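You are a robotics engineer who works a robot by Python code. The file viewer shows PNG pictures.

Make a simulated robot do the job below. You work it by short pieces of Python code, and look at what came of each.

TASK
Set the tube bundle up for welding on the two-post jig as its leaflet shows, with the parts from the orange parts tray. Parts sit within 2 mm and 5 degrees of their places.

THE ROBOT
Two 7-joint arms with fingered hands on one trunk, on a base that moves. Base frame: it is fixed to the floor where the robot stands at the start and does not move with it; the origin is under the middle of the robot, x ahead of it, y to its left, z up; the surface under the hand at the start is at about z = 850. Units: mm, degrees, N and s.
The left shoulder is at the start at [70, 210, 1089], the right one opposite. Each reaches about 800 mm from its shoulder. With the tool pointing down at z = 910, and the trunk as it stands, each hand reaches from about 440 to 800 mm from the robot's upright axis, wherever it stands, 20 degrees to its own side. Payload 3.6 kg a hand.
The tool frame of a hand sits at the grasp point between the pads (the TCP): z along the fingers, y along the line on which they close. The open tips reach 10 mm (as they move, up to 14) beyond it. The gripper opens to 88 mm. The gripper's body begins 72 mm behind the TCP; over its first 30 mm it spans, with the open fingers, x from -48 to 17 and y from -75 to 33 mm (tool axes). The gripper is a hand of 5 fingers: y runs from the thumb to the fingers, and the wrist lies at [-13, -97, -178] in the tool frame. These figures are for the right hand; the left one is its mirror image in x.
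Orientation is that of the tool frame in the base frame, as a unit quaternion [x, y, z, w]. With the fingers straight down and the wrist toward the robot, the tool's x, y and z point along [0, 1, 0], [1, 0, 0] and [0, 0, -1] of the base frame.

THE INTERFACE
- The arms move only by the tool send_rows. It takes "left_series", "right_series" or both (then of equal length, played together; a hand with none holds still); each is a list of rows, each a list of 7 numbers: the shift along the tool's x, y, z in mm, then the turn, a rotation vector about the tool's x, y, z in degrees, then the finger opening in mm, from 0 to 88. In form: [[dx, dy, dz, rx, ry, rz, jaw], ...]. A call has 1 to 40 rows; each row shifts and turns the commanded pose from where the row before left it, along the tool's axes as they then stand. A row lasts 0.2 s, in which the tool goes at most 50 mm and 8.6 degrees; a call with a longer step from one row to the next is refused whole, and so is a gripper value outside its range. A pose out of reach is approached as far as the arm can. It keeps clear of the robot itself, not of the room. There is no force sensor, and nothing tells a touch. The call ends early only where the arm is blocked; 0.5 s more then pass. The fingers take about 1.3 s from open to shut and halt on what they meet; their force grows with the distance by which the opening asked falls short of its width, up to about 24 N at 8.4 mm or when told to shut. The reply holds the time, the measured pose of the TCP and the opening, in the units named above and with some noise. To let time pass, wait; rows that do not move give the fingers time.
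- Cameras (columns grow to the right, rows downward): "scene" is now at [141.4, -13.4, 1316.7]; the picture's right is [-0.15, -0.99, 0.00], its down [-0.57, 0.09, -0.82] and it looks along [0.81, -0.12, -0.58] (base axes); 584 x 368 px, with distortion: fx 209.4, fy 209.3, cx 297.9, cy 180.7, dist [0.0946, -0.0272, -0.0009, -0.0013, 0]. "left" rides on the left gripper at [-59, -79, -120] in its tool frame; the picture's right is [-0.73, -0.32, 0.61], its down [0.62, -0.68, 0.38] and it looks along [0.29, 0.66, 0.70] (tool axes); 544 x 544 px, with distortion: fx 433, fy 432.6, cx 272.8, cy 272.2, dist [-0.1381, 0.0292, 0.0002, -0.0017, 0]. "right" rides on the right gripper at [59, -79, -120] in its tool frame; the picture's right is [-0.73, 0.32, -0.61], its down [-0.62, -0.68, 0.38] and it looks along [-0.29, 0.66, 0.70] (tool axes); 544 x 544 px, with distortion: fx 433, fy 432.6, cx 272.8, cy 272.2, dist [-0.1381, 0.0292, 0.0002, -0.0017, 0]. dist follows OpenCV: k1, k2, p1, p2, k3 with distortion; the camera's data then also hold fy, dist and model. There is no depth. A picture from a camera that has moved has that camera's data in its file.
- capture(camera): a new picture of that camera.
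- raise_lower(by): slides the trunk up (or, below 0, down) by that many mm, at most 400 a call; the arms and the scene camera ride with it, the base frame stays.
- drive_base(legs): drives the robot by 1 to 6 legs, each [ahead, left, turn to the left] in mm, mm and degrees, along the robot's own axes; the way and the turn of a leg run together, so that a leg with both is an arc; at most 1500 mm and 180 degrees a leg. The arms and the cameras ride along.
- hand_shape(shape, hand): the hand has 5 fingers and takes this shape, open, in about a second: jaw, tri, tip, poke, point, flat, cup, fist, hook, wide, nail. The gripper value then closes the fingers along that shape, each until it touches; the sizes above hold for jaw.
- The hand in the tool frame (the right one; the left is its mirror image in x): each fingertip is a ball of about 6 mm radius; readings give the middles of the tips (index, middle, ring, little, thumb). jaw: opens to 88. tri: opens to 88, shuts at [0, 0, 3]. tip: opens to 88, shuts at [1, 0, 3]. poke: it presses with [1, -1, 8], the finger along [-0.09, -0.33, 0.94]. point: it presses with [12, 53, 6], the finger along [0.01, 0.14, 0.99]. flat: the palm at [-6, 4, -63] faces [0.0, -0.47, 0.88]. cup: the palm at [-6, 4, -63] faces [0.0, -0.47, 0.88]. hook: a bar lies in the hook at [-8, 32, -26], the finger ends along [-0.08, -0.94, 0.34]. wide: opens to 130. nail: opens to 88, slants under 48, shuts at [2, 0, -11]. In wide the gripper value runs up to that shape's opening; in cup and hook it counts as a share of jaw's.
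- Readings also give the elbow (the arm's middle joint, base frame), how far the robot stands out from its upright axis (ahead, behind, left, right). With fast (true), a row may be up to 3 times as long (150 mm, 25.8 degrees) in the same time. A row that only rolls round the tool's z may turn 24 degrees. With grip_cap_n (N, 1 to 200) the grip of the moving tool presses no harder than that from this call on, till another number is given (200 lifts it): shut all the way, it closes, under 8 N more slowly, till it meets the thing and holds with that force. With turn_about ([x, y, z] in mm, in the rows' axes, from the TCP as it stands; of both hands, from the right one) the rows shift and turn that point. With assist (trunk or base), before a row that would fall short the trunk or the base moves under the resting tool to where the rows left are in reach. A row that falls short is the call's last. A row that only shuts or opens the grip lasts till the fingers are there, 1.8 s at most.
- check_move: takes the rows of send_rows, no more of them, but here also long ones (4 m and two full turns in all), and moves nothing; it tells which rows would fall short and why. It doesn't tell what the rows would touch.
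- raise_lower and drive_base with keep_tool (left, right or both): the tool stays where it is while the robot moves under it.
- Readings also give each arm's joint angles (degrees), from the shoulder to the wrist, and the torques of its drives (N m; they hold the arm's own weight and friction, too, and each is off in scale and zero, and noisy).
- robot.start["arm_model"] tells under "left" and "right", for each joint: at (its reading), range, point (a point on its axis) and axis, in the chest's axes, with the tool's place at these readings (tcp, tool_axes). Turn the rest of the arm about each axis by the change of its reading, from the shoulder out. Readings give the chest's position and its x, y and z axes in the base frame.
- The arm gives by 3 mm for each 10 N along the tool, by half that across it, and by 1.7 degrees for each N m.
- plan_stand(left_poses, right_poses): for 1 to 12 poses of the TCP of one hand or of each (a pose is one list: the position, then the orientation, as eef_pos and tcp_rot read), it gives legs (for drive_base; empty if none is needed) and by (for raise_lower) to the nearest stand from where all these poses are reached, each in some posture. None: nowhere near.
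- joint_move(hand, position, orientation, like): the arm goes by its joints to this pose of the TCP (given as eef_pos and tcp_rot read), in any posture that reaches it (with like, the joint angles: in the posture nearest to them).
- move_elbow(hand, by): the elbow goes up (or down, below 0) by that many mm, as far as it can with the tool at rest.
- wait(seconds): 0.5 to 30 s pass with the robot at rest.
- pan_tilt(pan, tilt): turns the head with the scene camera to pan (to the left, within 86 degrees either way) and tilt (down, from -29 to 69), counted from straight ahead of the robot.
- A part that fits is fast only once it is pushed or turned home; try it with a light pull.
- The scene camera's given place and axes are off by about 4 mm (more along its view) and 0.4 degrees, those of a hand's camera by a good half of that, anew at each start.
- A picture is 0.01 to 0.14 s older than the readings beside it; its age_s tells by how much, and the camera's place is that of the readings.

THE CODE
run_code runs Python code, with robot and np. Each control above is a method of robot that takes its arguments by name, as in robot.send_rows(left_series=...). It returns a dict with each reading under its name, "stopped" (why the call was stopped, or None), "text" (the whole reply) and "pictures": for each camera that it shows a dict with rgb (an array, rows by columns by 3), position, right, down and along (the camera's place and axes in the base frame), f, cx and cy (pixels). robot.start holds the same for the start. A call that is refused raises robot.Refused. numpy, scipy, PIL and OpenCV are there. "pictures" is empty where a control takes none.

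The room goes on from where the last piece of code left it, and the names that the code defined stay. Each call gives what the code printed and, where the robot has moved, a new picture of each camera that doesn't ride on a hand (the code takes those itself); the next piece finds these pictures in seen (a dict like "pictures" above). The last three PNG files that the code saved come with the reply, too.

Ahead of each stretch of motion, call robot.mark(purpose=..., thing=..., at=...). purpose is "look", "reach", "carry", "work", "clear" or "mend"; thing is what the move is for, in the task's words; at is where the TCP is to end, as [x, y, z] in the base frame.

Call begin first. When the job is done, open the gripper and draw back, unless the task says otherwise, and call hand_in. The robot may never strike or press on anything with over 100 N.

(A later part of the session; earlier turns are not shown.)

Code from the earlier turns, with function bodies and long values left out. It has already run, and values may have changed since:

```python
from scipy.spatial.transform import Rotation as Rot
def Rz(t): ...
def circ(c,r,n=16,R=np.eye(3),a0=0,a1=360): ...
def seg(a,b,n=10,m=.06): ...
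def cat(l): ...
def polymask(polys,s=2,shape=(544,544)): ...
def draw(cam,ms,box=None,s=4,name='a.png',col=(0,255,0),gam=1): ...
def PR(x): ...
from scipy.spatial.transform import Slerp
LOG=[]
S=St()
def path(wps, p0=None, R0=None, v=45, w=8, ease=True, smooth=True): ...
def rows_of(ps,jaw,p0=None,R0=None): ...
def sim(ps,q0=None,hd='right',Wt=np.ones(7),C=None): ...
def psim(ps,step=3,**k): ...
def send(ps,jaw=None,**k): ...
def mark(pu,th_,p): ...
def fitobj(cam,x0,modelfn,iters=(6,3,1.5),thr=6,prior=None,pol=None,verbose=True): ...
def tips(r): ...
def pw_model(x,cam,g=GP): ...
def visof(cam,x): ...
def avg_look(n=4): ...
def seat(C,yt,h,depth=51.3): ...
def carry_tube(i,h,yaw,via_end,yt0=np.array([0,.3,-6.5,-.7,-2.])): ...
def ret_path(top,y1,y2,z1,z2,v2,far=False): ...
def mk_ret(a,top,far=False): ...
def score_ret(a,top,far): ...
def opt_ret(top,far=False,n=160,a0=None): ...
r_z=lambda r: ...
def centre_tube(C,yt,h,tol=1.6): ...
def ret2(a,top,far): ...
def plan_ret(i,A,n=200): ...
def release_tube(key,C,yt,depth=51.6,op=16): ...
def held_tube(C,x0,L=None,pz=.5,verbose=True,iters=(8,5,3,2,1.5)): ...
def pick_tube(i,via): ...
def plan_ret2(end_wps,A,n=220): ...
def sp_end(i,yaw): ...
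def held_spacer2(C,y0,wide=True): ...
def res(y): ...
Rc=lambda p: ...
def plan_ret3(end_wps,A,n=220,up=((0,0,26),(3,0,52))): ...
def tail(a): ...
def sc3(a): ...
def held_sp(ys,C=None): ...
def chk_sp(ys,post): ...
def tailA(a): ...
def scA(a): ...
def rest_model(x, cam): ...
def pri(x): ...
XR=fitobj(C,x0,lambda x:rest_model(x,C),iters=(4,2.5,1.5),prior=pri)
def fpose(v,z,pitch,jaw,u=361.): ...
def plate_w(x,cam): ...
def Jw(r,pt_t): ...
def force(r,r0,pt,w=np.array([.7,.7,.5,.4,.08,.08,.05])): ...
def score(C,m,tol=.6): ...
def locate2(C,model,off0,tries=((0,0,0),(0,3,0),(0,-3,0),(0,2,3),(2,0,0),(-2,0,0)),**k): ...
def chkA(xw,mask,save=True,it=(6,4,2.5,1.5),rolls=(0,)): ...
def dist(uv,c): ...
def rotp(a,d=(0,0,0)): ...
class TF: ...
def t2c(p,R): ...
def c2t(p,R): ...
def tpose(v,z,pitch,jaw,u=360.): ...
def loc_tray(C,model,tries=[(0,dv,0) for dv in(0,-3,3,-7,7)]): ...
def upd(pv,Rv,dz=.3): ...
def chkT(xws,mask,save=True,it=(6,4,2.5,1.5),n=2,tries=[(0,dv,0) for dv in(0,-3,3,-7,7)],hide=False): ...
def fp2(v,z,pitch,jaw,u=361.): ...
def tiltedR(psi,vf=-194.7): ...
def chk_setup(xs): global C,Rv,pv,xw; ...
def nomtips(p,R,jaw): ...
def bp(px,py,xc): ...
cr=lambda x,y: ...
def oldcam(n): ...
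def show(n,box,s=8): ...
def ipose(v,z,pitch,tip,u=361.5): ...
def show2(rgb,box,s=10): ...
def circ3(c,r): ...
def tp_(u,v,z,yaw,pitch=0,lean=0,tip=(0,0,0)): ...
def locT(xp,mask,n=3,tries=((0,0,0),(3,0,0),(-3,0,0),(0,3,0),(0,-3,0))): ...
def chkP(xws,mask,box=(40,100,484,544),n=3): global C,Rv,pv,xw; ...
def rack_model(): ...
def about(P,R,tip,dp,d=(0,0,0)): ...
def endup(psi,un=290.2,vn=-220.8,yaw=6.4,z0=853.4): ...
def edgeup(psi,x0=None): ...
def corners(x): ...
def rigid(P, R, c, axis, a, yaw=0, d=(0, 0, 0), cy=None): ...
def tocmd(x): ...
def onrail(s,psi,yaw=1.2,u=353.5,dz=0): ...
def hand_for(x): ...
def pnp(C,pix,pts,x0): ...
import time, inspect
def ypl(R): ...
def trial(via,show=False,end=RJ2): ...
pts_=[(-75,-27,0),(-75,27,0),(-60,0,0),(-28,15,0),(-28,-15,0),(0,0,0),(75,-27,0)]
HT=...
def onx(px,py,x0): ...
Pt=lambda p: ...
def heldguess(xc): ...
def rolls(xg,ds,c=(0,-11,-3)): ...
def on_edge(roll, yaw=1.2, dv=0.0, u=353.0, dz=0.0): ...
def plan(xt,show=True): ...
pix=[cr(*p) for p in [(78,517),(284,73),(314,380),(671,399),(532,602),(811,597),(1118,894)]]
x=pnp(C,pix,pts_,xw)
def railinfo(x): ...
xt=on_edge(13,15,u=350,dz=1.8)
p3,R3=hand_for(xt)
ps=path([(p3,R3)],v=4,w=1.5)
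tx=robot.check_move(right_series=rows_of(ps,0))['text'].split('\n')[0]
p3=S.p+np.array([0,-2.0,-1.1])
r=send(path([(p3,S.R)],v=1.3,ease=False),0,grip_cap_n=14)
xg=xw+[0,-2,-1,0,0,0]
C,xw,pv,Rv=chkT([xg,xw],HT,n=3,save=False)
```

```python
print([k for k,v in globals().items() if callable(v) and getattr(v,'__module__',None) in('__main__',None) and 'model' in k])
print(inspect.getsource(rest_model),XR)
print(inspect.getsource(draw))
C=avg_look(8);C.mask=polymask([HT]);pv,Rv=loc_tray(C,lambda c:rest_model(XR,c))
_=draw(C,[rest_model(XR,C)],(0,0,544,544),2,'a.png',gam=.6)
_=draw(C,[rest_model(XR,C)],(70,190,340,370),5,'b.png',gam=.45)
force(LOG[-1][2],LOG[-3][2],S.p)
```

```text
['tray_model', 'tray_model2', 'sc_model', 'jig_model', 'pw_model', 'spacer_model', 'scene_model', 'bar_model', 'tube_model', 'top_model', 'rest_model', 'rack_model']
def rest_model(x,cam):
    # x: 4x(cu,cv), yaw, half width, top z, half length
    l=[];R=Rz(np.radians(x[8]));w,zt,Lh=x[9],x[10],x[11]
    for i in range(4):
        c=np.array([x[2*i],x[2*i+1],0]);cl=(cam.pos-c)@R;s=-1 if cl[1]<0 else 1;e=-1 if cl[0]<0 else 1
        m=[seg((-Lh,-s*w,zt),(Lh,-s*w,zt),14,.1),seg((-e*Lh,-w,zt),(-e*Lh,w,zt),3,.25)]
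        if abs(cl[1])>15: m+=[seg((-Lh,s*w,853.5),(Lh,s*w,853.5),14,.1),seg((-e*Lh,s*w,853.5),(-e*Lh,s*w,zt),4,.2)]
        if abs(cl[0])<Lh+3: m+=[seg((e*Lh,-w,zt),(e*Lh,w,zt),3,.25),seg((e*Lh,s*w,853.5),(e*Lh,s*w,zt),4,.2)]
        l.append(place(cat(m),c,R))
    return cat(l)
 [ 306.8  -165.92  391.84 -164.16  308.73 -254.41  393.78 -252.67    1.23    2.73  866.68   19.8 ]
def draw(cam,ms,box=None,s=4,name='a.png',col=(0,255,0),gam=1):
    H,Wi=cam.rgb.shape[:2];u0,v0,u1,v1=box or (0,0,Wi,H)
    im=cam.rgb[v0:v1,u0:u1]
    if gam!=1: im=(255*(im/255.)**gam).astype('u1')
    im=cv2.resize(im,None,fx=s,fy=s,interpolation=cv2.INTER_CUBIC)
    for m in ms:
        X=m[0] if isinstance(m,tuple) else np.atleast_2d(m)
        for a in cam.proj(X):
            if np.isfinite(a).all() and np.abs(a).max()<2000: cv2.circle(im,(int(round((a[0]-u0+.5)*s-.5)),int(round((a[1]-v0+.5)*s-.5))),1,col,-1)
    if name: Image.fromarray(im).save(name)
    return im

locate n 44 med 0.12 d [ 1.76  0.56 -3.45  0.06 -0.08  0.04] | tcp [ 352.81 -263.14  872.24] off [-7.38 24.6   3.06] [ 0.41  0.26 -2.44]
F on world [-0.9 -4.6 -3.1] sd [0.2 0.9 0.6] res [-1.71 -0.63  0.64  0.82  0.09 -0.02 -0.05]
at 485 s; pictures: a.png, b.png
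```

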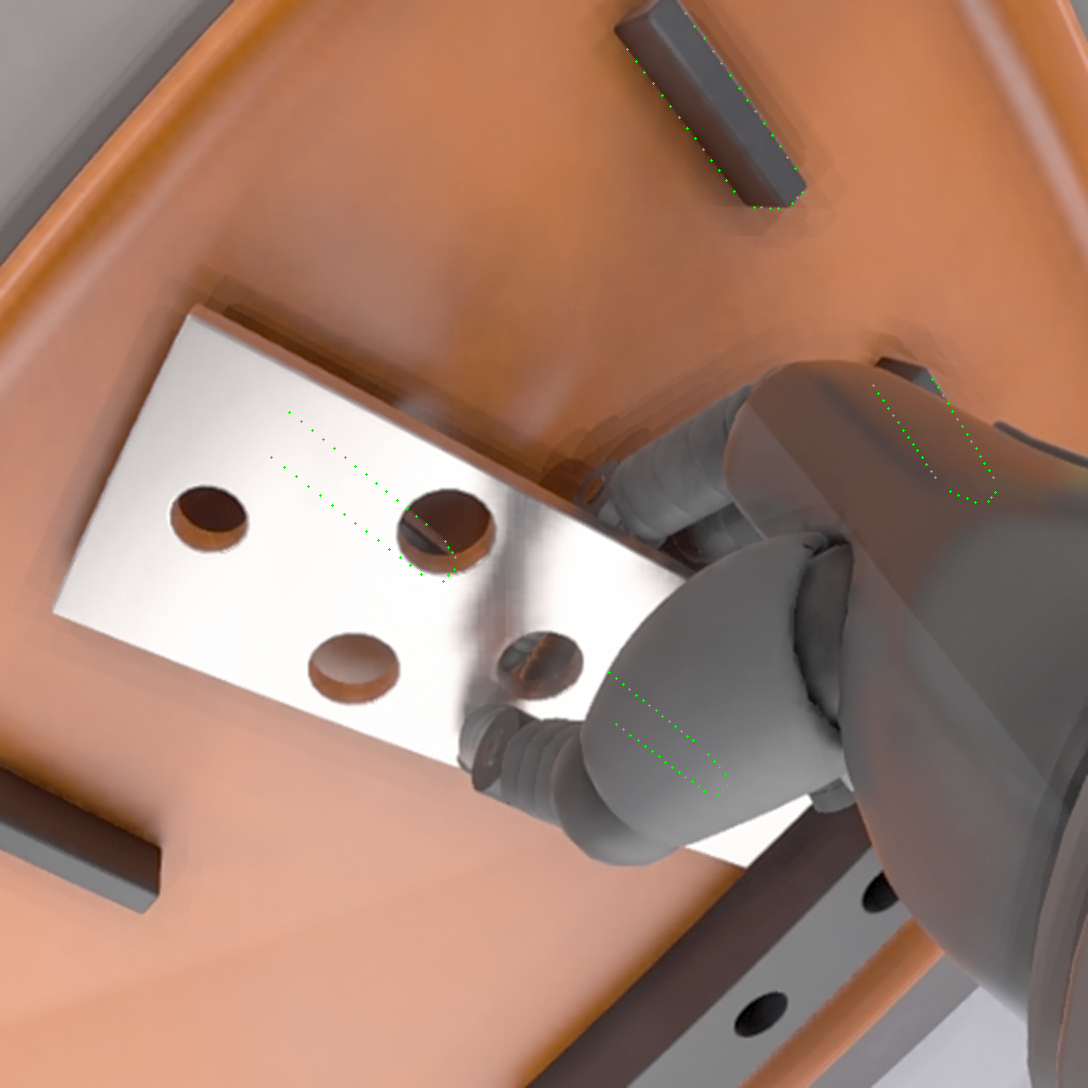

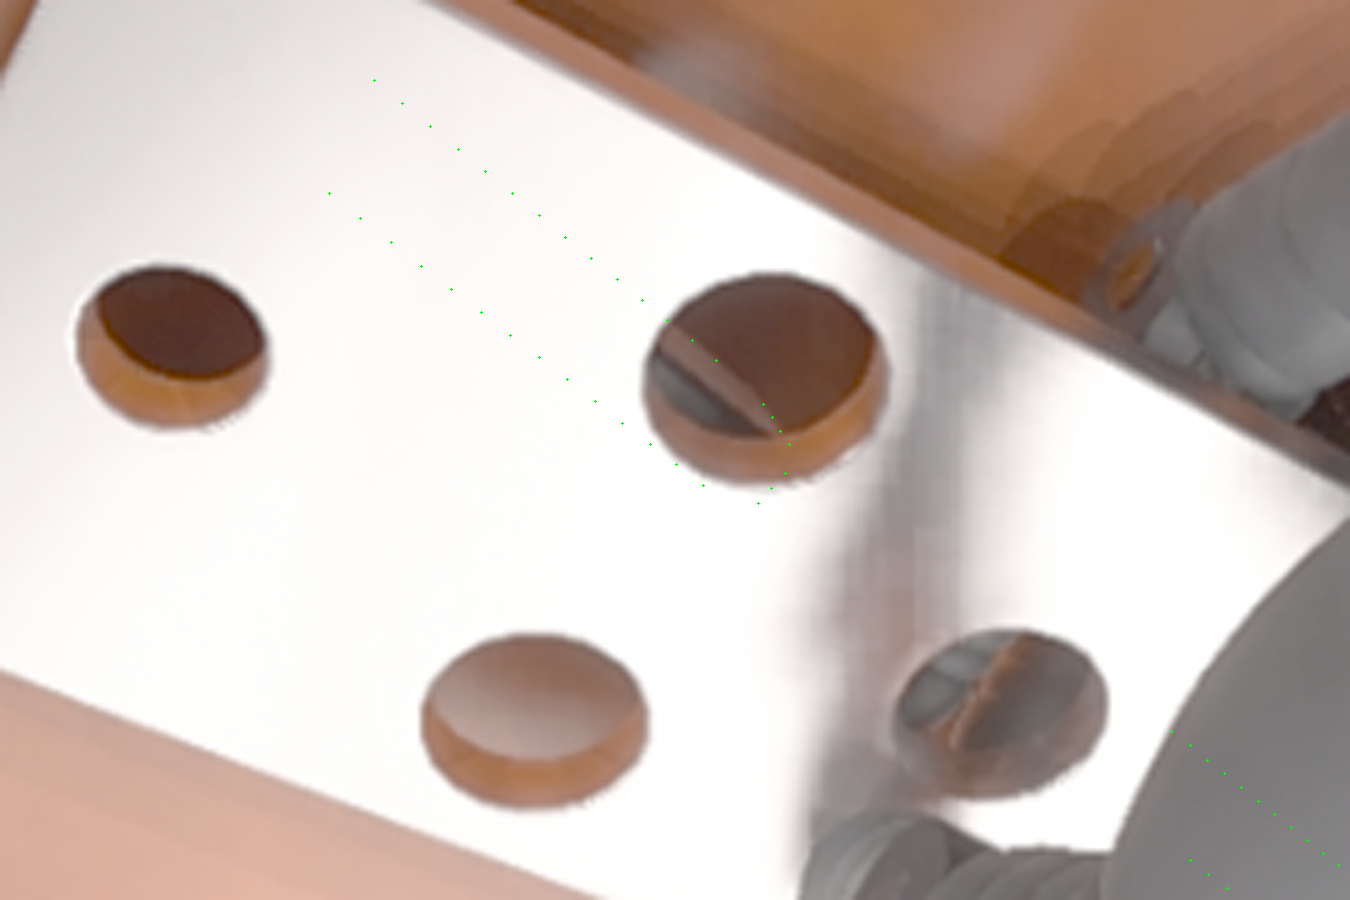

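```python
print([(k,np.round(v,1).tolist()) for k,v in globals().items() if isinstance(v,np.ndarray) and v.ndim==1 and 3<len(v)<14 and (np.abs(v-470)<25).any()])
```

```text
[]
at 485 s; pictures: none, as the robot has not moved
```

```python
def rack2(e0=100,e1=215):
    a=np.array([453.85,-129.8,875.]);ey=np.array([.0248,-1,0]);ex=np.array([1,.0248,0])
    return cat([seg(a+ey*e0,a+ey*e1,20),seg(a+ex*33.3+ey*e0,a+ex*33.3+ey*e1,20),seg(a-[0,0,21.6]+ey*e0,a-[0,0,21.6]+ey*(e1+20),20)]+[circ(a+ex*17+ey*(22.3+45.9*k),7.4,12) for k in(2,3)])
HT2=[(455,760),(470,700),(520,695),(580,720),(600,640),(680,570),(570,490),(610,450),(720,380),(780,350),(870,358),(940,400),(1088,420),(1088,1088),(1020,1020),(900,915),(850,815),(800,805),(690,860),(620,885),(560,850)]
def outl(C,x): return [tuple(2*p) for p in C.proj(x[:3]+np.array([[-77,-29,0],[-77,30,-3],[77,30,-3],[77,-29,0]])@PR(x).T)]
def chk2(xs,mask=HT2,n=4,save=True):
    C=avg_look(n);C.mask=polymask([mask])
    pv,Rv=loc_tray(C,lambda c:cat([rest_model(XR,c),rack2()]));best=None
    for x0 in xs:
        C.vis=visof(C,x0);x=fitobj(C,x0,lambda y:pw_model(y,C),iters=(6,4,2.5,1.5),verbose=False);s_=score(C,pw_model(x,C))
        if best is None or s_>best[0]:best=(s_,x)
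    x=best[1];print('plate',best);tp=np.array(tips(S.r))@Rv.T+pv;print('tips',tp.round(1).tolist(),'in plate',((tp-x[:3])@PR(x)).round(1).tolist());railinfo(x)
    if save:_=draw(C,[rest_model(XR,C),rack2(),pw_model(x,C),tp],(0,0,544,544),2,'a.png',gam=.6)
    return C,x,pv,Rv
C,xw,pv,Rv=chk2([xw])
```

```text
locate n 96 med 0.16 d [ 2.26  0.9  -3.37  0.15 -0.2  -0.13] | tcp [ 353.1  -263.03  872.27] off [-7.09 24.71  3.08] [ 0.32  0.42 -2.31]
plate (141, array([ 349.29, -254.49,  875.89,   12.5 ,   -3.31,   14.95]))
tips [[347.6, -258.8, 863.0], [360.1, -257.3, 866.4], [352.4, -269.3, 878.1]] in plate [[-3.4, -6.4, -11.6], [9.2, -7.5, -8.6], [-0.6, -14.3, 5.5]]
gap [2.3 2.5 2.7 2.8] centre left of rail middle 1.11 roll 12.9
at 485 s; pictures: a.png
```

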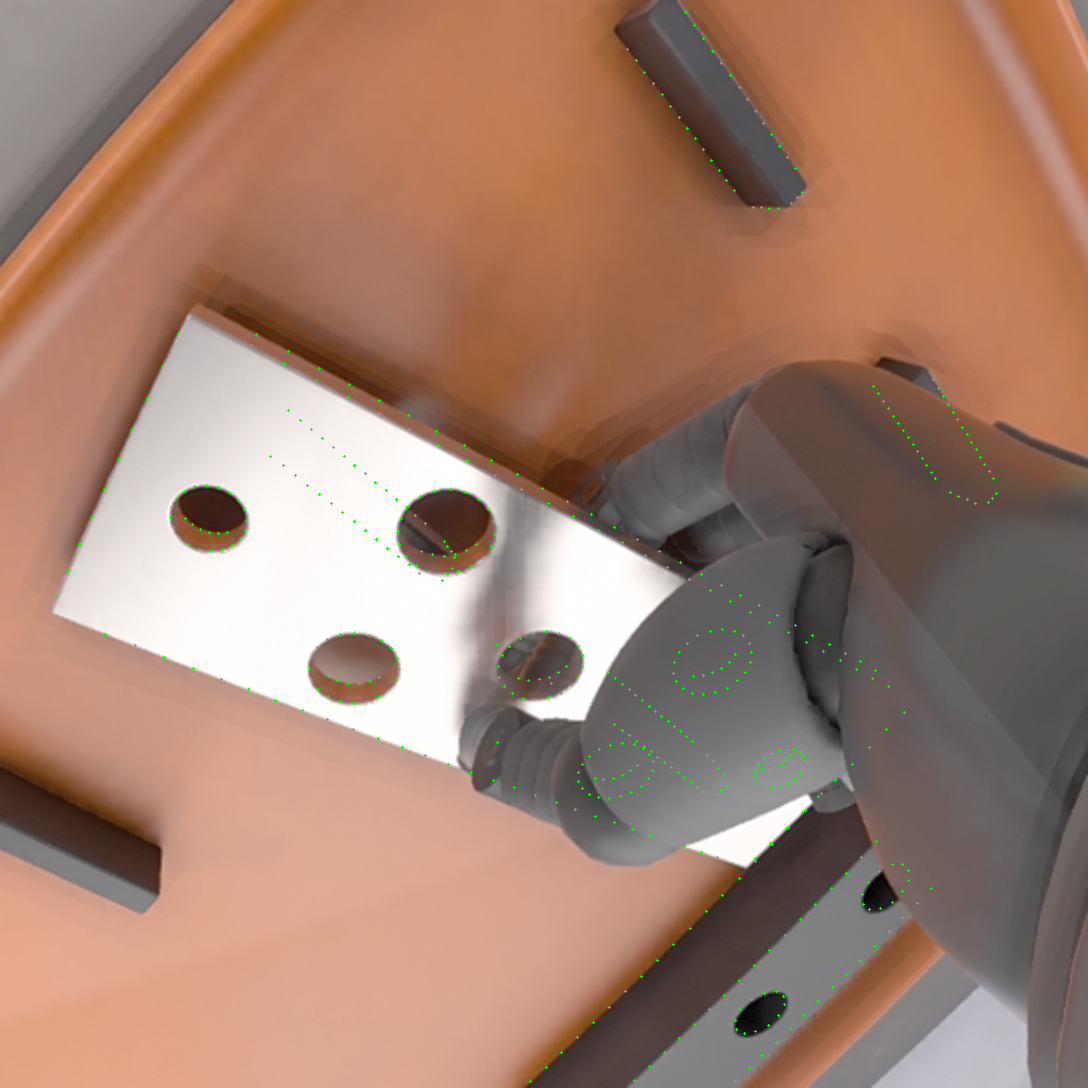

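```python
xt=on_edge(16.8,15,u=349.3,dv=0.,dz=.5);_=plan(xt);p3,R3=hand_for(xt);p3=p3+np.array([-.3,1.8,1.2])
ps=path([(p3,R3)],v=2,w=1.5,ease=False)
mark('mend','steel plate',p3)
r=send(ps,0,grip_cap_n=14)
time.sleep(.3)
C,xw,pv,Rv=chk2([xt,xw])
```

```text
[ 349.34 -255.44  873.71   16.32   -4.01   15.  ] tcp [ 353.14 -263.7   869.51] [ 91.8 -11.7  42.8] tips [[347.6, -258.8, 860.6], [360.1, -257.6, 864.0], [352.4, -270.4, 874.9]] PIP [ 345.3 -225.1  866.9] [ 362.  -224.6  870.4]
  q [  73.   39. -116.   75. -112.   55.  170.] err 0.0 every row is in reach
t 486.4 stop None tcp [ 358.81 -285.94  870.1 ] d [-1.14  0.67  2.47] dR [-0.  -0.2 -0.2] open 13.2
 q [72.7, 38.9, -115.5, 76.2, -113.1, 54.6, 171.5] elb [ 236.81 -451.92 1248.8 ] cl [59. 97.] chest [-226.71 -289.59 1336.1 ] tq [12.4, 0.66, 2.3, 1.3, 0.14, 0.12, 0.04]
["right joints allow a turn about the tool's z of: [0.0, -50.0]"]
locate n 82 med 0.16 d [ 0.81  1.48 -2.93 -0.05 -0.14 -0.05] | tcp [ 352.9  -263.84  870.32] off [-7.06 22.77  2.7 ] [-0.01 -0.12 -2.51]
plate (137, array([ 349.14, -255.72,  874.7 ,   15.53,   -4.12,   15.  ]))
tips [[347.5, -259.0, 861.3], [360.2, -259.2, 865.2], [352.1, -270.5, 875.8]] in plate [[-3.4, -6.2, -12.0], [9.2, -8.7, -8.1], [-0.7, -14.2, 5.1]]
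gap [1.2 1.4 1.7 1.9] centre left of rail middle 0.07 roll 16.1
at 486 s; pictures: scene, a.png
```

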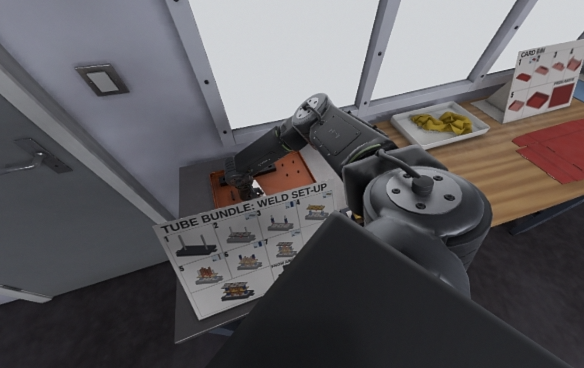

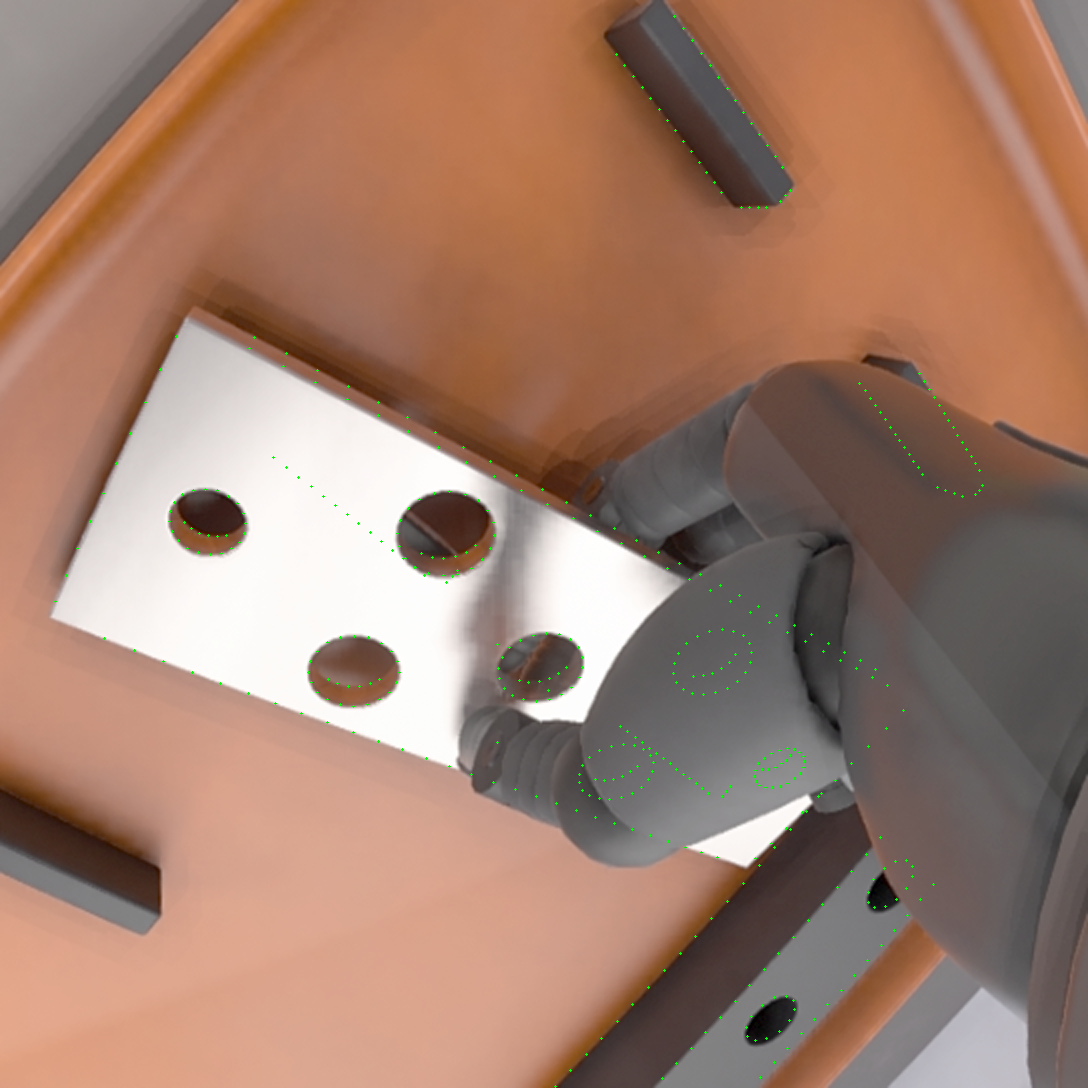

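```python
p0=S.p.copy();d=-S.R[:,1]*2.8+np.array([0,.6,0]);print(d)
ps=[(p0+d*f,S.R) for f in (0,.3,.65,1,1)]
mark('clear','steel plate',ps[-1][0])
r=send(ps,[13,16.5,20,23,23],grip_cap_n=14)
time.sleep(.6)
HT3=[(430,790),(440,720),(500,700),(570,730),(600,640),(680,570),(560,490),(600,440),(720,380),(780,350),(870,358),(940,400),(1088,420),(1088,1088),(1020,1020),(900,915),(850,815),(800,805),(690,880),(620,905),(540,870)]
C,xw,pv,Rv=chk2([on_edge(a,15,u=349.2,dz=.7) for a in (16,12,19)],HT3)
```

```text
[-0.25 -1.47  1.87]
t 488.1 stop None tcp [ 358.84 -288.85  871.8 ] d [-0.86 -0.77  2.3 ] dR [ 0.3 -0.1 -0.1] open 20.9
 q [72.8, 39.3, -115.4, 76.5, -113.0, 54.6, 171.3] elb [ 235.55 -448.76 1251.7 ] cl [59. 96.] chest [-227.97 -289.84 1336.6 ] tq [11.32, -0.22, 2.28, 2.0, 0.43, -0.42, 0.1]
["right joints allow a turn about the tool's z of: [0.0, -50.0]"]
locate n 89 med 0.16 d [ 0.74  2.47 -3.11  0.03 -0.24 -0.05] | tcp [ 352.74 -266.1   872.41] off [-6.96 21.97  2.92] [ 0.17  0.11 -2.46]
plate (37, array([ 350.24, -257.8 ,  871.92,    7.96,   -5.07,   10.28]))
tips [[347.7, -258.2, 861.5], [359.5, -257.7, 865.0], [351.0, -276.1, 880.4]] in plate [[-3.5, -1.4, -10.1], [8.5, -2.5, -7.5], [-1.6, -16.8, 11.1]]
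gap [-4.6 -2.   0.9  3.5] centre left of rail middle -3.42 roll 8.7
at 488 s; pictures: scene, a.png
```

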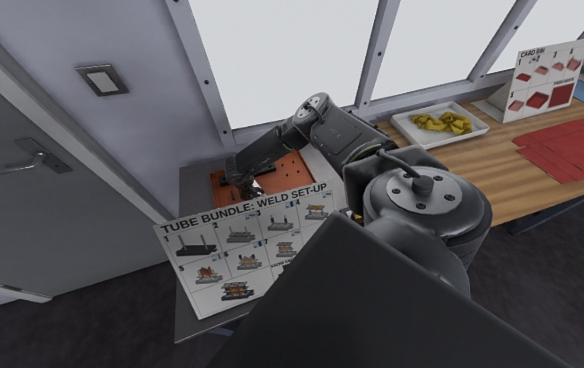

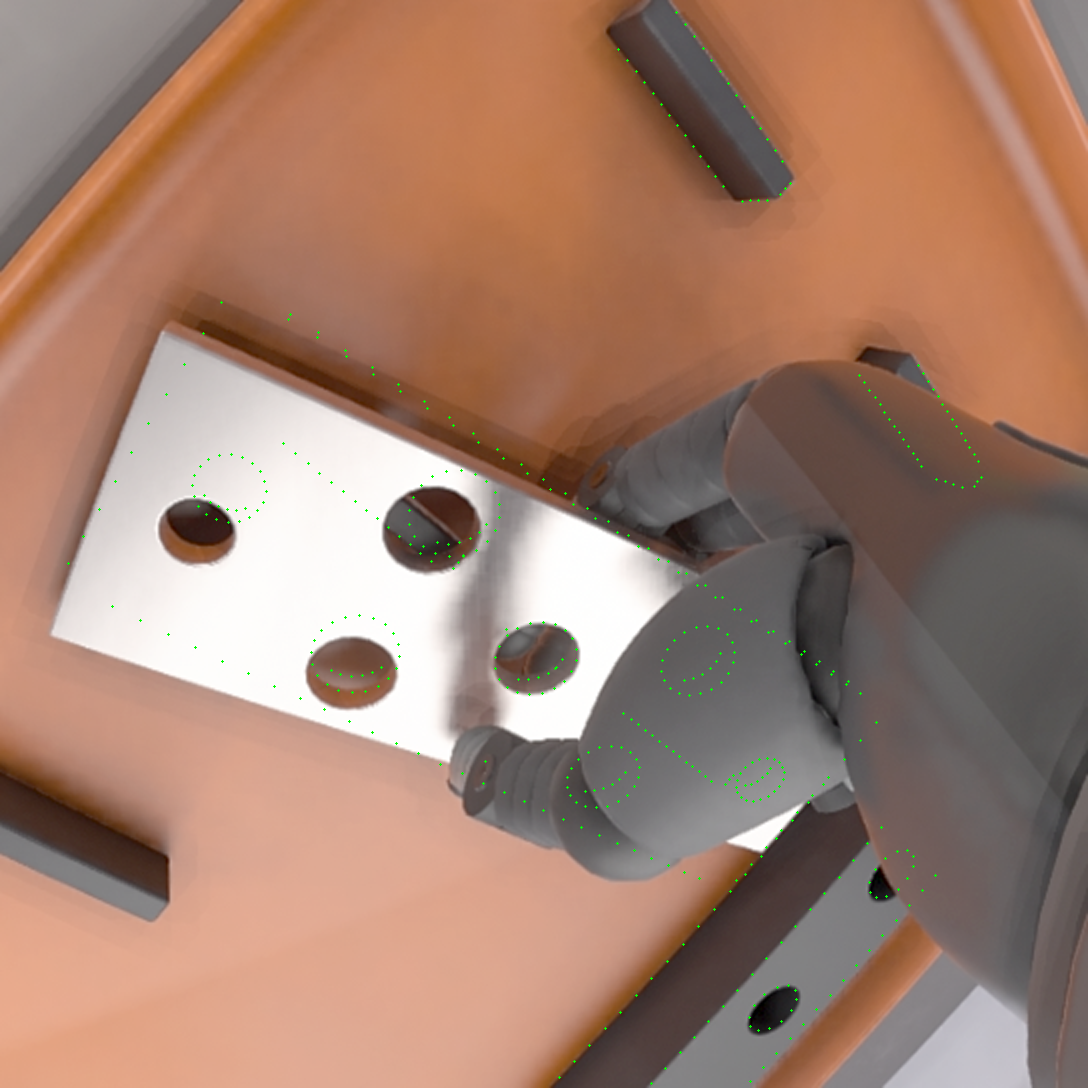

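```python
c2=lambda x,y:((x+.5)/2-.5,(y+.5)/2-.5)
pix=[c2(*p) for p in [(51,634),(162,329),(197,531),(431,529),(351,672),(536,658),(763,852)]]
x=pnp(C,pix,pts_,on_edge(16,19,u=349));print(x, np.abs(C.proj(x[:3]+np.array(pts_)@PR(x).T)-np.array(pix)).max().round(1))
C,xw,pv,Rv=chk2([x],HT3);print(corners(xw));force(S.r,LOG[-5][2],S.p)
```

```text
[ 348.45 -257.42  874.51   13.11   -5.49   18.57] 0.4
locate n 90 med 0.17 d [ 0.71  2.46 -3.12  0.03 -0.24 -0.04] | tcp [ 352.73 -266.12  872.42] off [-6.98 21.96  2.92] [ 0.18  0.11 -2.47]
plate (135, array([ 348.22, -257.39,  875.29,   13.64,   -5.05,   18.43]))
tips [[347.7, -258.2, 861.5], [359.5, -257.7, 865.0], [351.0, -276.1, 880.4]] in plate [[-2.0, -3.8, -13.2], [9.7, -6.3, -10.0], [-2.6, -16.8, 9.7]]
gap [1.8 2.3 2.9 3.5] centre left of rail middle -1.59 roll 14.5
[[285.7, -303.6, 856.6], [428.0, -257.9, 869.6], [268.6, -253.9, 869.3], [410.8, -208.2, 882.4]]
F on world [-1.1 -4.7 -4.4] sd [0.2 0.8 0.7] res [-3.28 -2.46  0.46  2.13  0.44 -0.09 -0.23]
at 488 s; pictures: a.png
```

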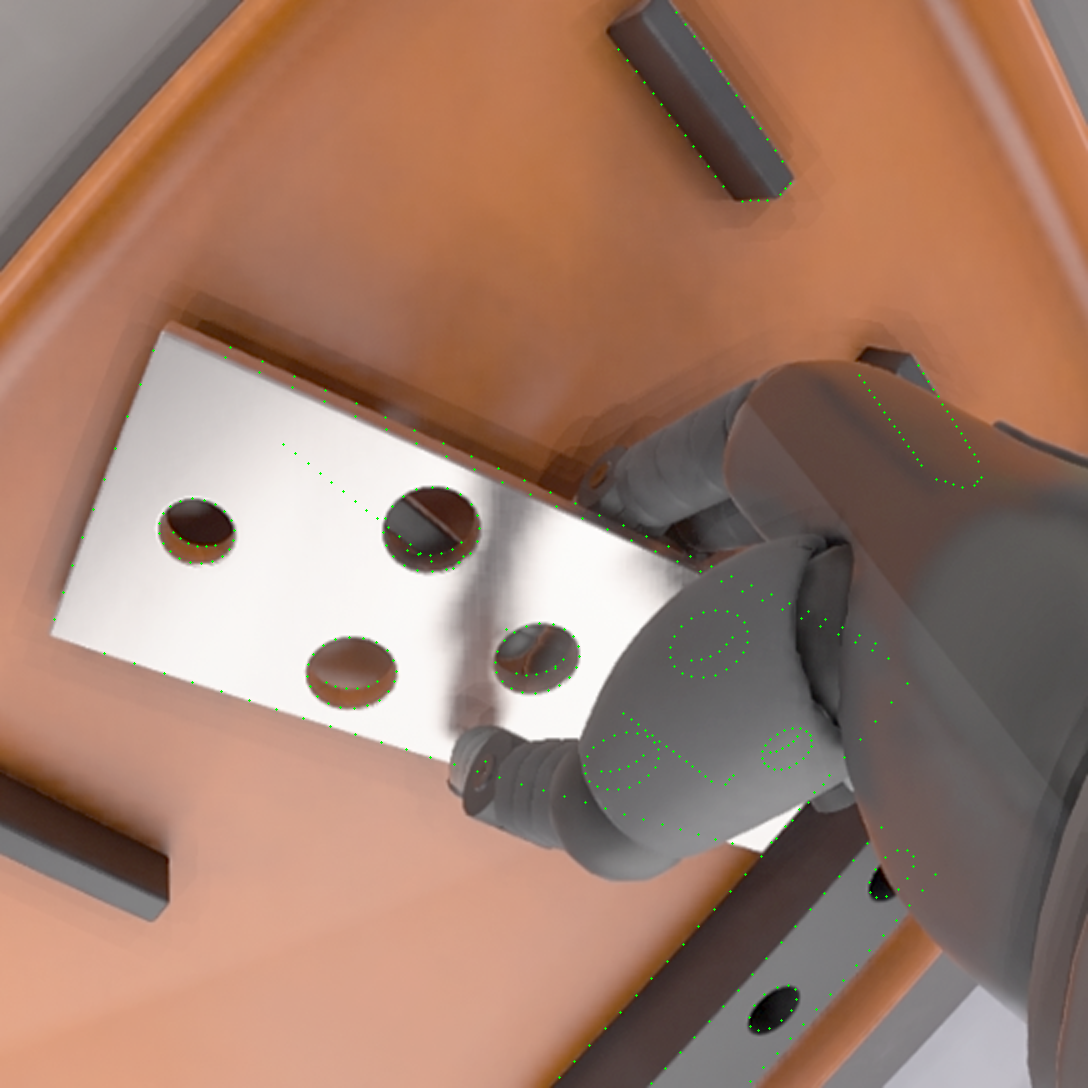

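```python
c=tocmd([346.5,-245,858]);axv=Rz(np.radians(TF.phi))@np.array([0,1,0.])
for a in (6,10):
    p4,R4=rigid(S.p,S.R,c,axv,a,d=(0,1.5,0));print(p4,ypl(R4),(p4+R4@np.array(tips(S.r)[1])-(S.p+S.R@np.array(tips(S.r)[1]))).round(1))
    ps=path([(p4,R4),(p4+[0,45,1],R4),(p4+[0,50,25],R4)],w=3,smooth=False)
    o=sim(ps);print([x[0].round() for x in o[::2]],max(x[1] for x in o));print(robot.check_move(right_series=rows_of(ps,23))['text'].split('\n')[0][:200])
```

```text
[ 361.18 -286.52  868.76] [94.1 -6.1 42.9] [ 0.7  1.5 -1.4]
[array([  72.,   38., -115.,   73., -110.,   54.,  168.]), array([  71.,   34., -113.,   66., -102.,   56.,  159.]), array([  74.,   31., -111.,   65., -100.,   60.,  160.])] 0.04282411550882927
every row is in reach
[ 362.12 -286.48  868.19] [94.1 -2.1 42.8] [ 1.   1.5 -2.4]
[array([  72.,   38., -115.,   73., -110.,   54.,  168.]), array([  71.,   37., -113.,   68., -102.,   56.,  159.]), array([  70.,   32., -111.,   60.,  -96.,   59.,  152.]), array([  73.,   29., -110.,   59.,  -95.,   62.,  153.])] 0.03515567816636029
every row is in reach
at 488 s; pictures: scene
```

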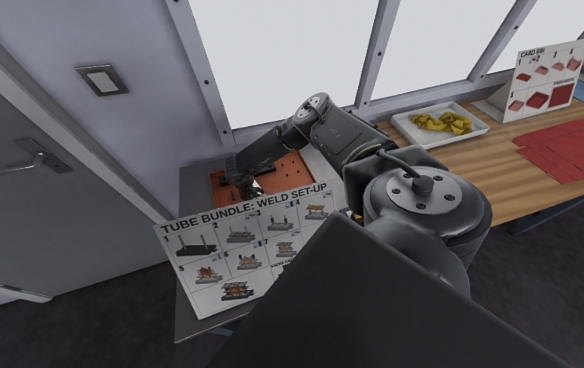

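```python
ps=[rigid(S.p,S.R,c,axv,a,d=(0,dv,dz)) for a,dv,dz in ((0,1.2,.4),(1.5,2.2,.8),(4,2.4,.8),(7,2.4,.8),(9,2.4,.8),(10,2.4,.8))]
mark('clear','steel plate',ps[-1][0])
r=send(ps,23)
time.sleep(.6)
C,xw,pv,Rv=chk2([on_edge(a,y,u=349,dv=d,dz=1) for a in (14,10) for y in (18.5,20.5) for d in (-1,1)],HT3);print(corners(xw))
```

```text
t 489.9 stop None tcp [ 363.07 -285.87  872.  ] d [ 0.94 -0.29  3.01] dR [ 0.3 -0.3 -0.1] open 20.9
 q [71.0, 36.6, -111.1, 65.8, -97.5, 58.1, 154.0] elb [ 234.72 -437.83 1239.3 ] cl [ 69. 121.] chest [-228.38 -290.02 1336.5 ] tq [8.81, -1.15, 1.42, 1.58, 0.51, -0.28, 0.14]
["right joints allow a turn about the tool's z of: [10.0, -30.0]"]
locate n 81 med 0.15 d [ 0.69  2.25 -4.06 -0.2   0.01 -0.04] | tcp [ 356.22 -263.64  873.09] off [-5.9  21.94  4.1 ] [ 0.22 -0.39 -2.4 ]
plate (151, array([ 351.46, -256.36,  874.32,   13.71,   -3.87,   17.72]))
tips [[349.4, -255.2, 859.8], [361.6, -255.7, 863.5], [355.8, -273.6, 881.3]] in plate [[-2.6, -1.7, -14.4], [9.1, -5.0, -10.6], [-0.5, -15.6, 11.0]]
gap [1.6 1.5 1.4 1.2] centre left of rail middle -0.94 roll 14.2
[[288.2, -302.1, 857.1], [431.1, -257.7, 867.1], [271.7, -252.1, 869.9], [414.7, -207.7, 879.9]]
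at 490 s; pictures: scene, a.png
```

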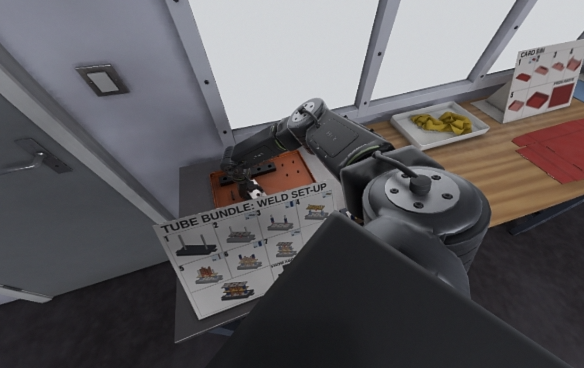

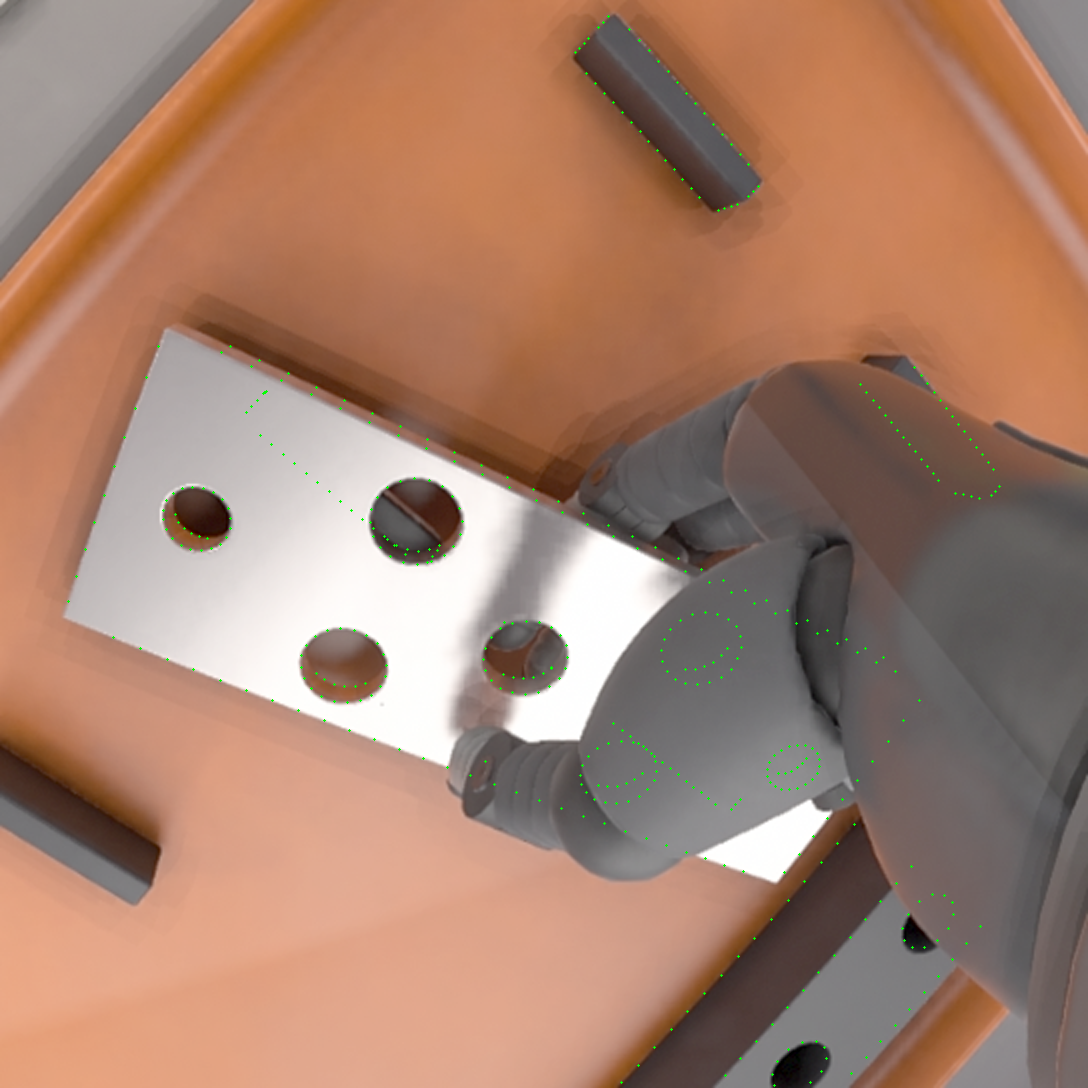

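```python
p0=S.p.copy()
ps=[(p0+[0,dv,dz],S.R) for dv,dz in ((.3,1.2),(1.5,1.9),(3.5,1.9),(6,1.9),(8.5,1.9),(10,1.9))]
mark('clear','steel plate',ps[-1][0])
r=send(ps,23)
time.sleep(.6)
C,xw,pv,Rv=chk2([on_edge(a,y,u=351.5,dv=d,dz=1.3) for a in (13,10,7) for y in (17.7,20) for d in (-1,1.5,4)],HT3);print(corners(xw))
```

```text
t 491.9 stop None tcp [ 361.02 -275.61  872.2 ] d [-1.11 -0.03  1.31] dR [ 0.1 -0.1  0.1] open 20.7
 q [70.9, 35.0, -110.7, 64.3, -97.0, 58.9, 153.8] elb [ 232.25 -429.3  1236.5 ] cl [ 68. 120.] chest [-228.19 -289.79 1336.5 ] tq [12.33, -0.56, 2.31, 1.01, 0.22, -0.49, 0.02]
["right joints allow a turn about the tool's z of: [10.0, -30.0]"]
locate n 83 med 0.2 d [-0.48  2.02 -3.07 -0.04  0.2  -0.01] | tcp [ 356.1  -253.55  873.65] off [-6.02 22.03  2.76] [ 0.2  -0.07 -2.15]
plate (167, array([ 351.79, -255.06,  873.91,    9.76,   -2.92,   18.09]))
tips [[349.4, -246.3, 861.5], [361.2, -244.2, 864.3], [355.8, -263.5, 881.9]] in plate [[-0.2, 6.9, -13.8], [11.7, 5.6, -11.3], [1.6, -7.8, 9.3]]
gap [1.  0.9 0.9 0.9] centre left of rail middle -0.27 roll 10.2
[[288.9, -302.3, 859.6], [431.5, -256.4, 867.2], [272.1, -251.6, 868.8], [414.7, -205.7, 876.4]]
at 492 s; pictures: scene, a.png
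```

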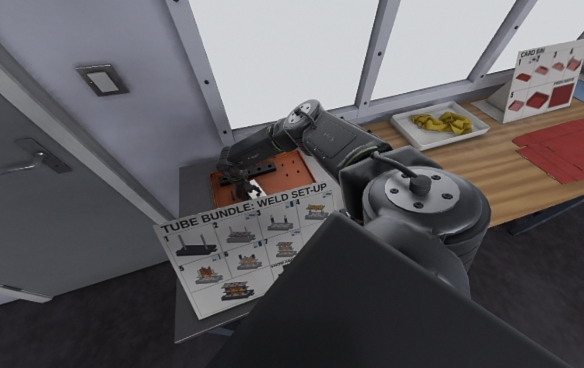

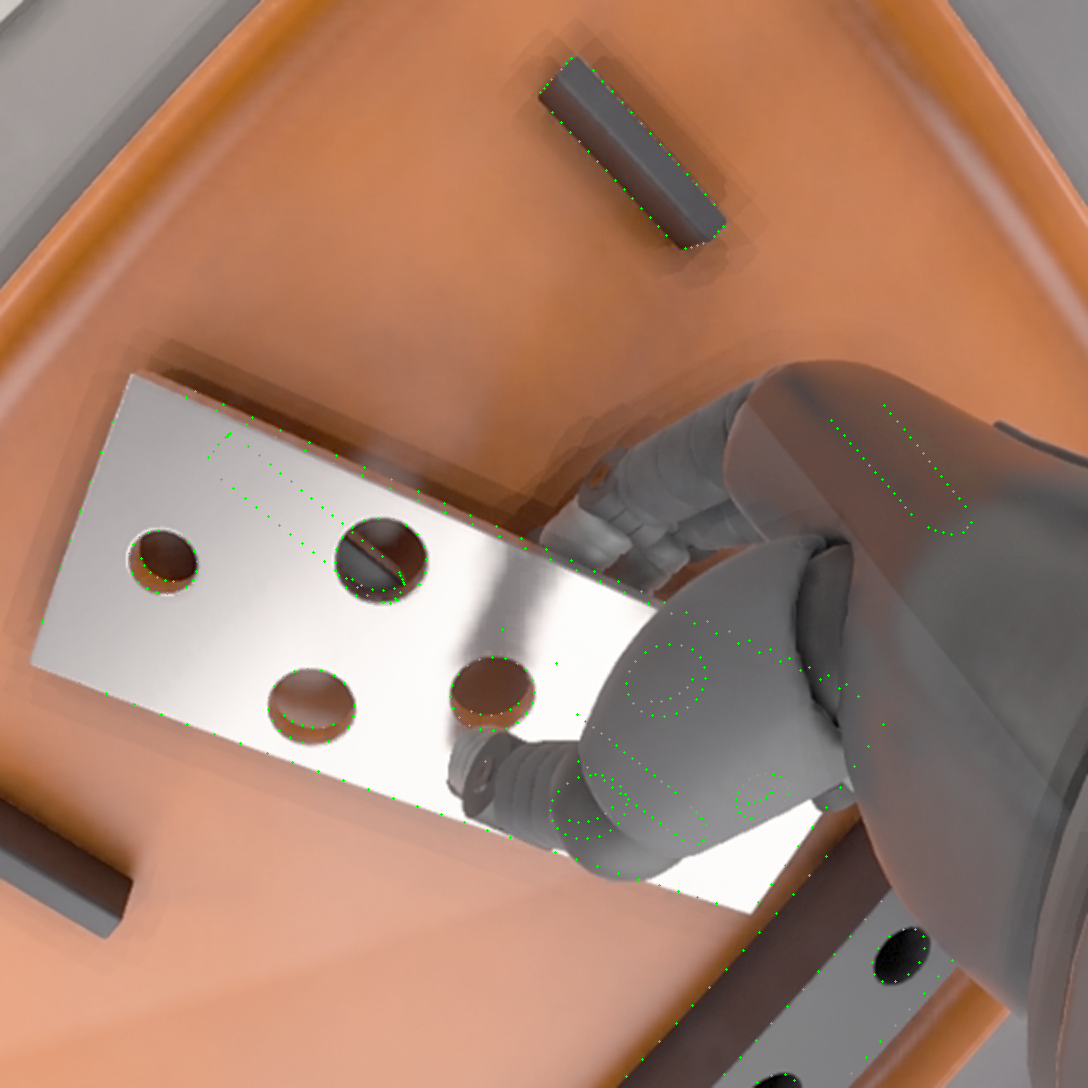

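```python
p0=S.p.copy()
dvs=(2,5,9,13,17,21,24,27,30,33,36,38)
ps=[(p0+[0,dv,min(1.3,.3*(i+1))],S.R) for i,dv in enumerate(dvs)]
mark('clear','steel plate',ps[-1][0])
r=send(ps,[23,26]+[26]*10)
time.sleep(1.0)
C,xw,pv,Rv=chk2([on_edge(0,y,u=351.8,dv=d,dz=.9) for y in (18,21) for d in (0,2)],HT3);print(corners(xw))
```

```text
t 494.6 stop None tcp [ 361.1  -239.49  875.9 ] d [-1.02 -1.91  3.71] dR [ 0.1 -0.3 -0.2] open 27.7
 q [70.5, 28.7, -109.3, 57.8, -95.6, 60.5, 153.2] elb [ 227.58 -398.33 1234.7 ] cl [ 62. 120.] chest [-228.87 -290.13 1334.9 ] tq [9.72, -2.31, 2.21, 1.89, 0.59, -0.75, 0.0]
["right joints allow a turn about the tool's z of: [10.0, -20.0]"]
locate n 75 med 0.3 d [-1.1   3.14 -4.01 -0.08  0.34  0.  ] | tcp [ 357.88 -216.69  876.03] off [-4.24 20.89  3.84] [ 0.5  -0.66 -2.47]
plate (191, array([ 351.49, -253.72,  873.29,    0.4 ,   -0.34,   17.9 ]))
tips [[351.2, -204.8, 860.6], [366.0, -205.3, 862.4], [357.7, -232.3, 887.2]] in plate [[14.7, 46.6, -13.1], [28.7, 41.5, -11.4], [12.5, 18.6, 13.7]]
gap [0.4 0.5 0.7 0.8] centre left of rail middle -0.13 roll 0.5
[[288.4, -302.5, 866.7], [431.2, -256.4, 867.5], [271.8, -251.0, 867.0], [414.6, -204.9, 867.9]]
at 495 s; pictures: scene, a.png
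```

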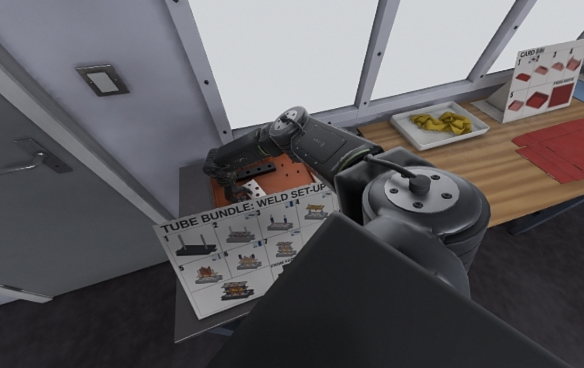

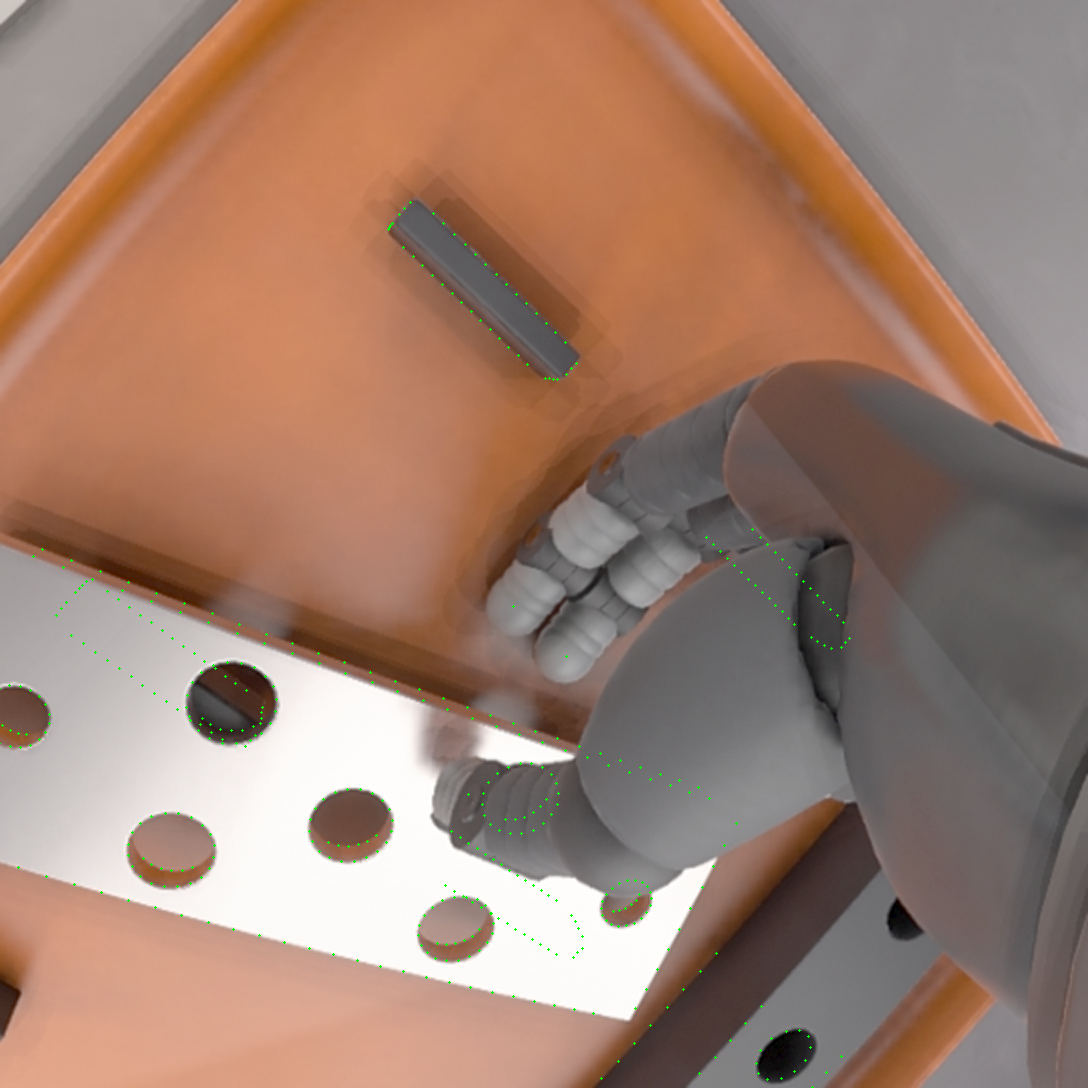

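```python
XA=xw.copy()
TF.pc=S.p.copy();TF.pt=S.p+np.array([-5.2,21.6,0.]);TF.phi=2.35
pg,Rg=tp_(XA[0],XA[1],XA[2]+0.5,90+XA[5]);print(pg,ypl(Rg))
Rm=Slerp([0,1],Rot.from_matrix([S.R,Rg]))(.12).as_matrix()
ps=path([(S.p+[0,0,14],S.R),(S.p+[-1,-3,29],Rm),(pg+[0,0,19],Rg)],v=14,w=6)
js=np.interp(np.arange(len(ps)),[0,3,len(ps)-1],[26,26,64])
for (p,R),j in zip(ps,js):
    tp=np.array([[7,j/2+6,3],[-7,j/2+6,3],[0,-j/2-6,3],[7,29+j/7,-26]])@R.T+p;print(j.round(),tp[:,2].round(),(tp[:,1]+22).round())
psim(ps);tx=robot.check_move(right_series=rows_of(ps,list(js)))['text'].split('\n')[0];print(tx)
```

```text
[ 358.24 -275.51  873.79] [110.2  -0.   -0. ]
26.0 [863. 864. 889. 875.] [-204. -203. -232. -175.]
26.0 [876. 877. 902. 889.] [-204. -203. -232. -175.]
26.0 [887. 887. 910. 902.] [-206. -205. -236. -178.]
26.0 [888. 889. 909. 906.] [-209. -207. -240. -182.]
31.0 [888. 888. 908. 909.] [-209. -207. -246. -186.]
37.0 [889. 889. 907. 912.] [-210. -207. -253. -191.]
42.0 [889. 889. 905. 915.] [-212. -209. -261. -196.]
48.0 [890. 889. 902. 917.] [-214. -210. -268. -203.]
53.0 [890. 890. 897. 918.] [-217. -213. -277. -210.]
59.0 [890. 890. 892. 919.] [-221. -216. -285. -218.]
64.0 [890. 890. 890. 919.] [-220. -215. -289. -220.]
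0 [ 362. -238.  879.] [  71.   28. -109.   56.  -95.   61.  152.] err 0.0 cl [ 63. 121.] elb [ 228. -393. 1232.]
3 [ 360. -244.  901.] [  72.   38. -105.   68.  -91.   56.  145.] err 0.0 cl [ 82. 112.] elb [ 235. -446. 1248.]
6 [ 359. -257.  900.] [ 66.  47. -97.  70. -79.  49. 124.] err 0.0 cl [ 73. 125.] elb [ 226. -495. 1240.]
9 [ 358. -274.  894.] [ 56.  51. -86.  65. -59.  51.  94.] err 0.0 cl [ 52. 150.] elb [ 210. -524. 1218.]
10 [ 358. -276.  893.] [ 55.  51. -84.  64. -57.  52.  91.] err 0.0 cl [ 49. 153.] elb [ 208. -525. 1215.]
min clearance [ 49. 110.] max err 0.1
every row is in reach
at 495 s; pictures: scene
```

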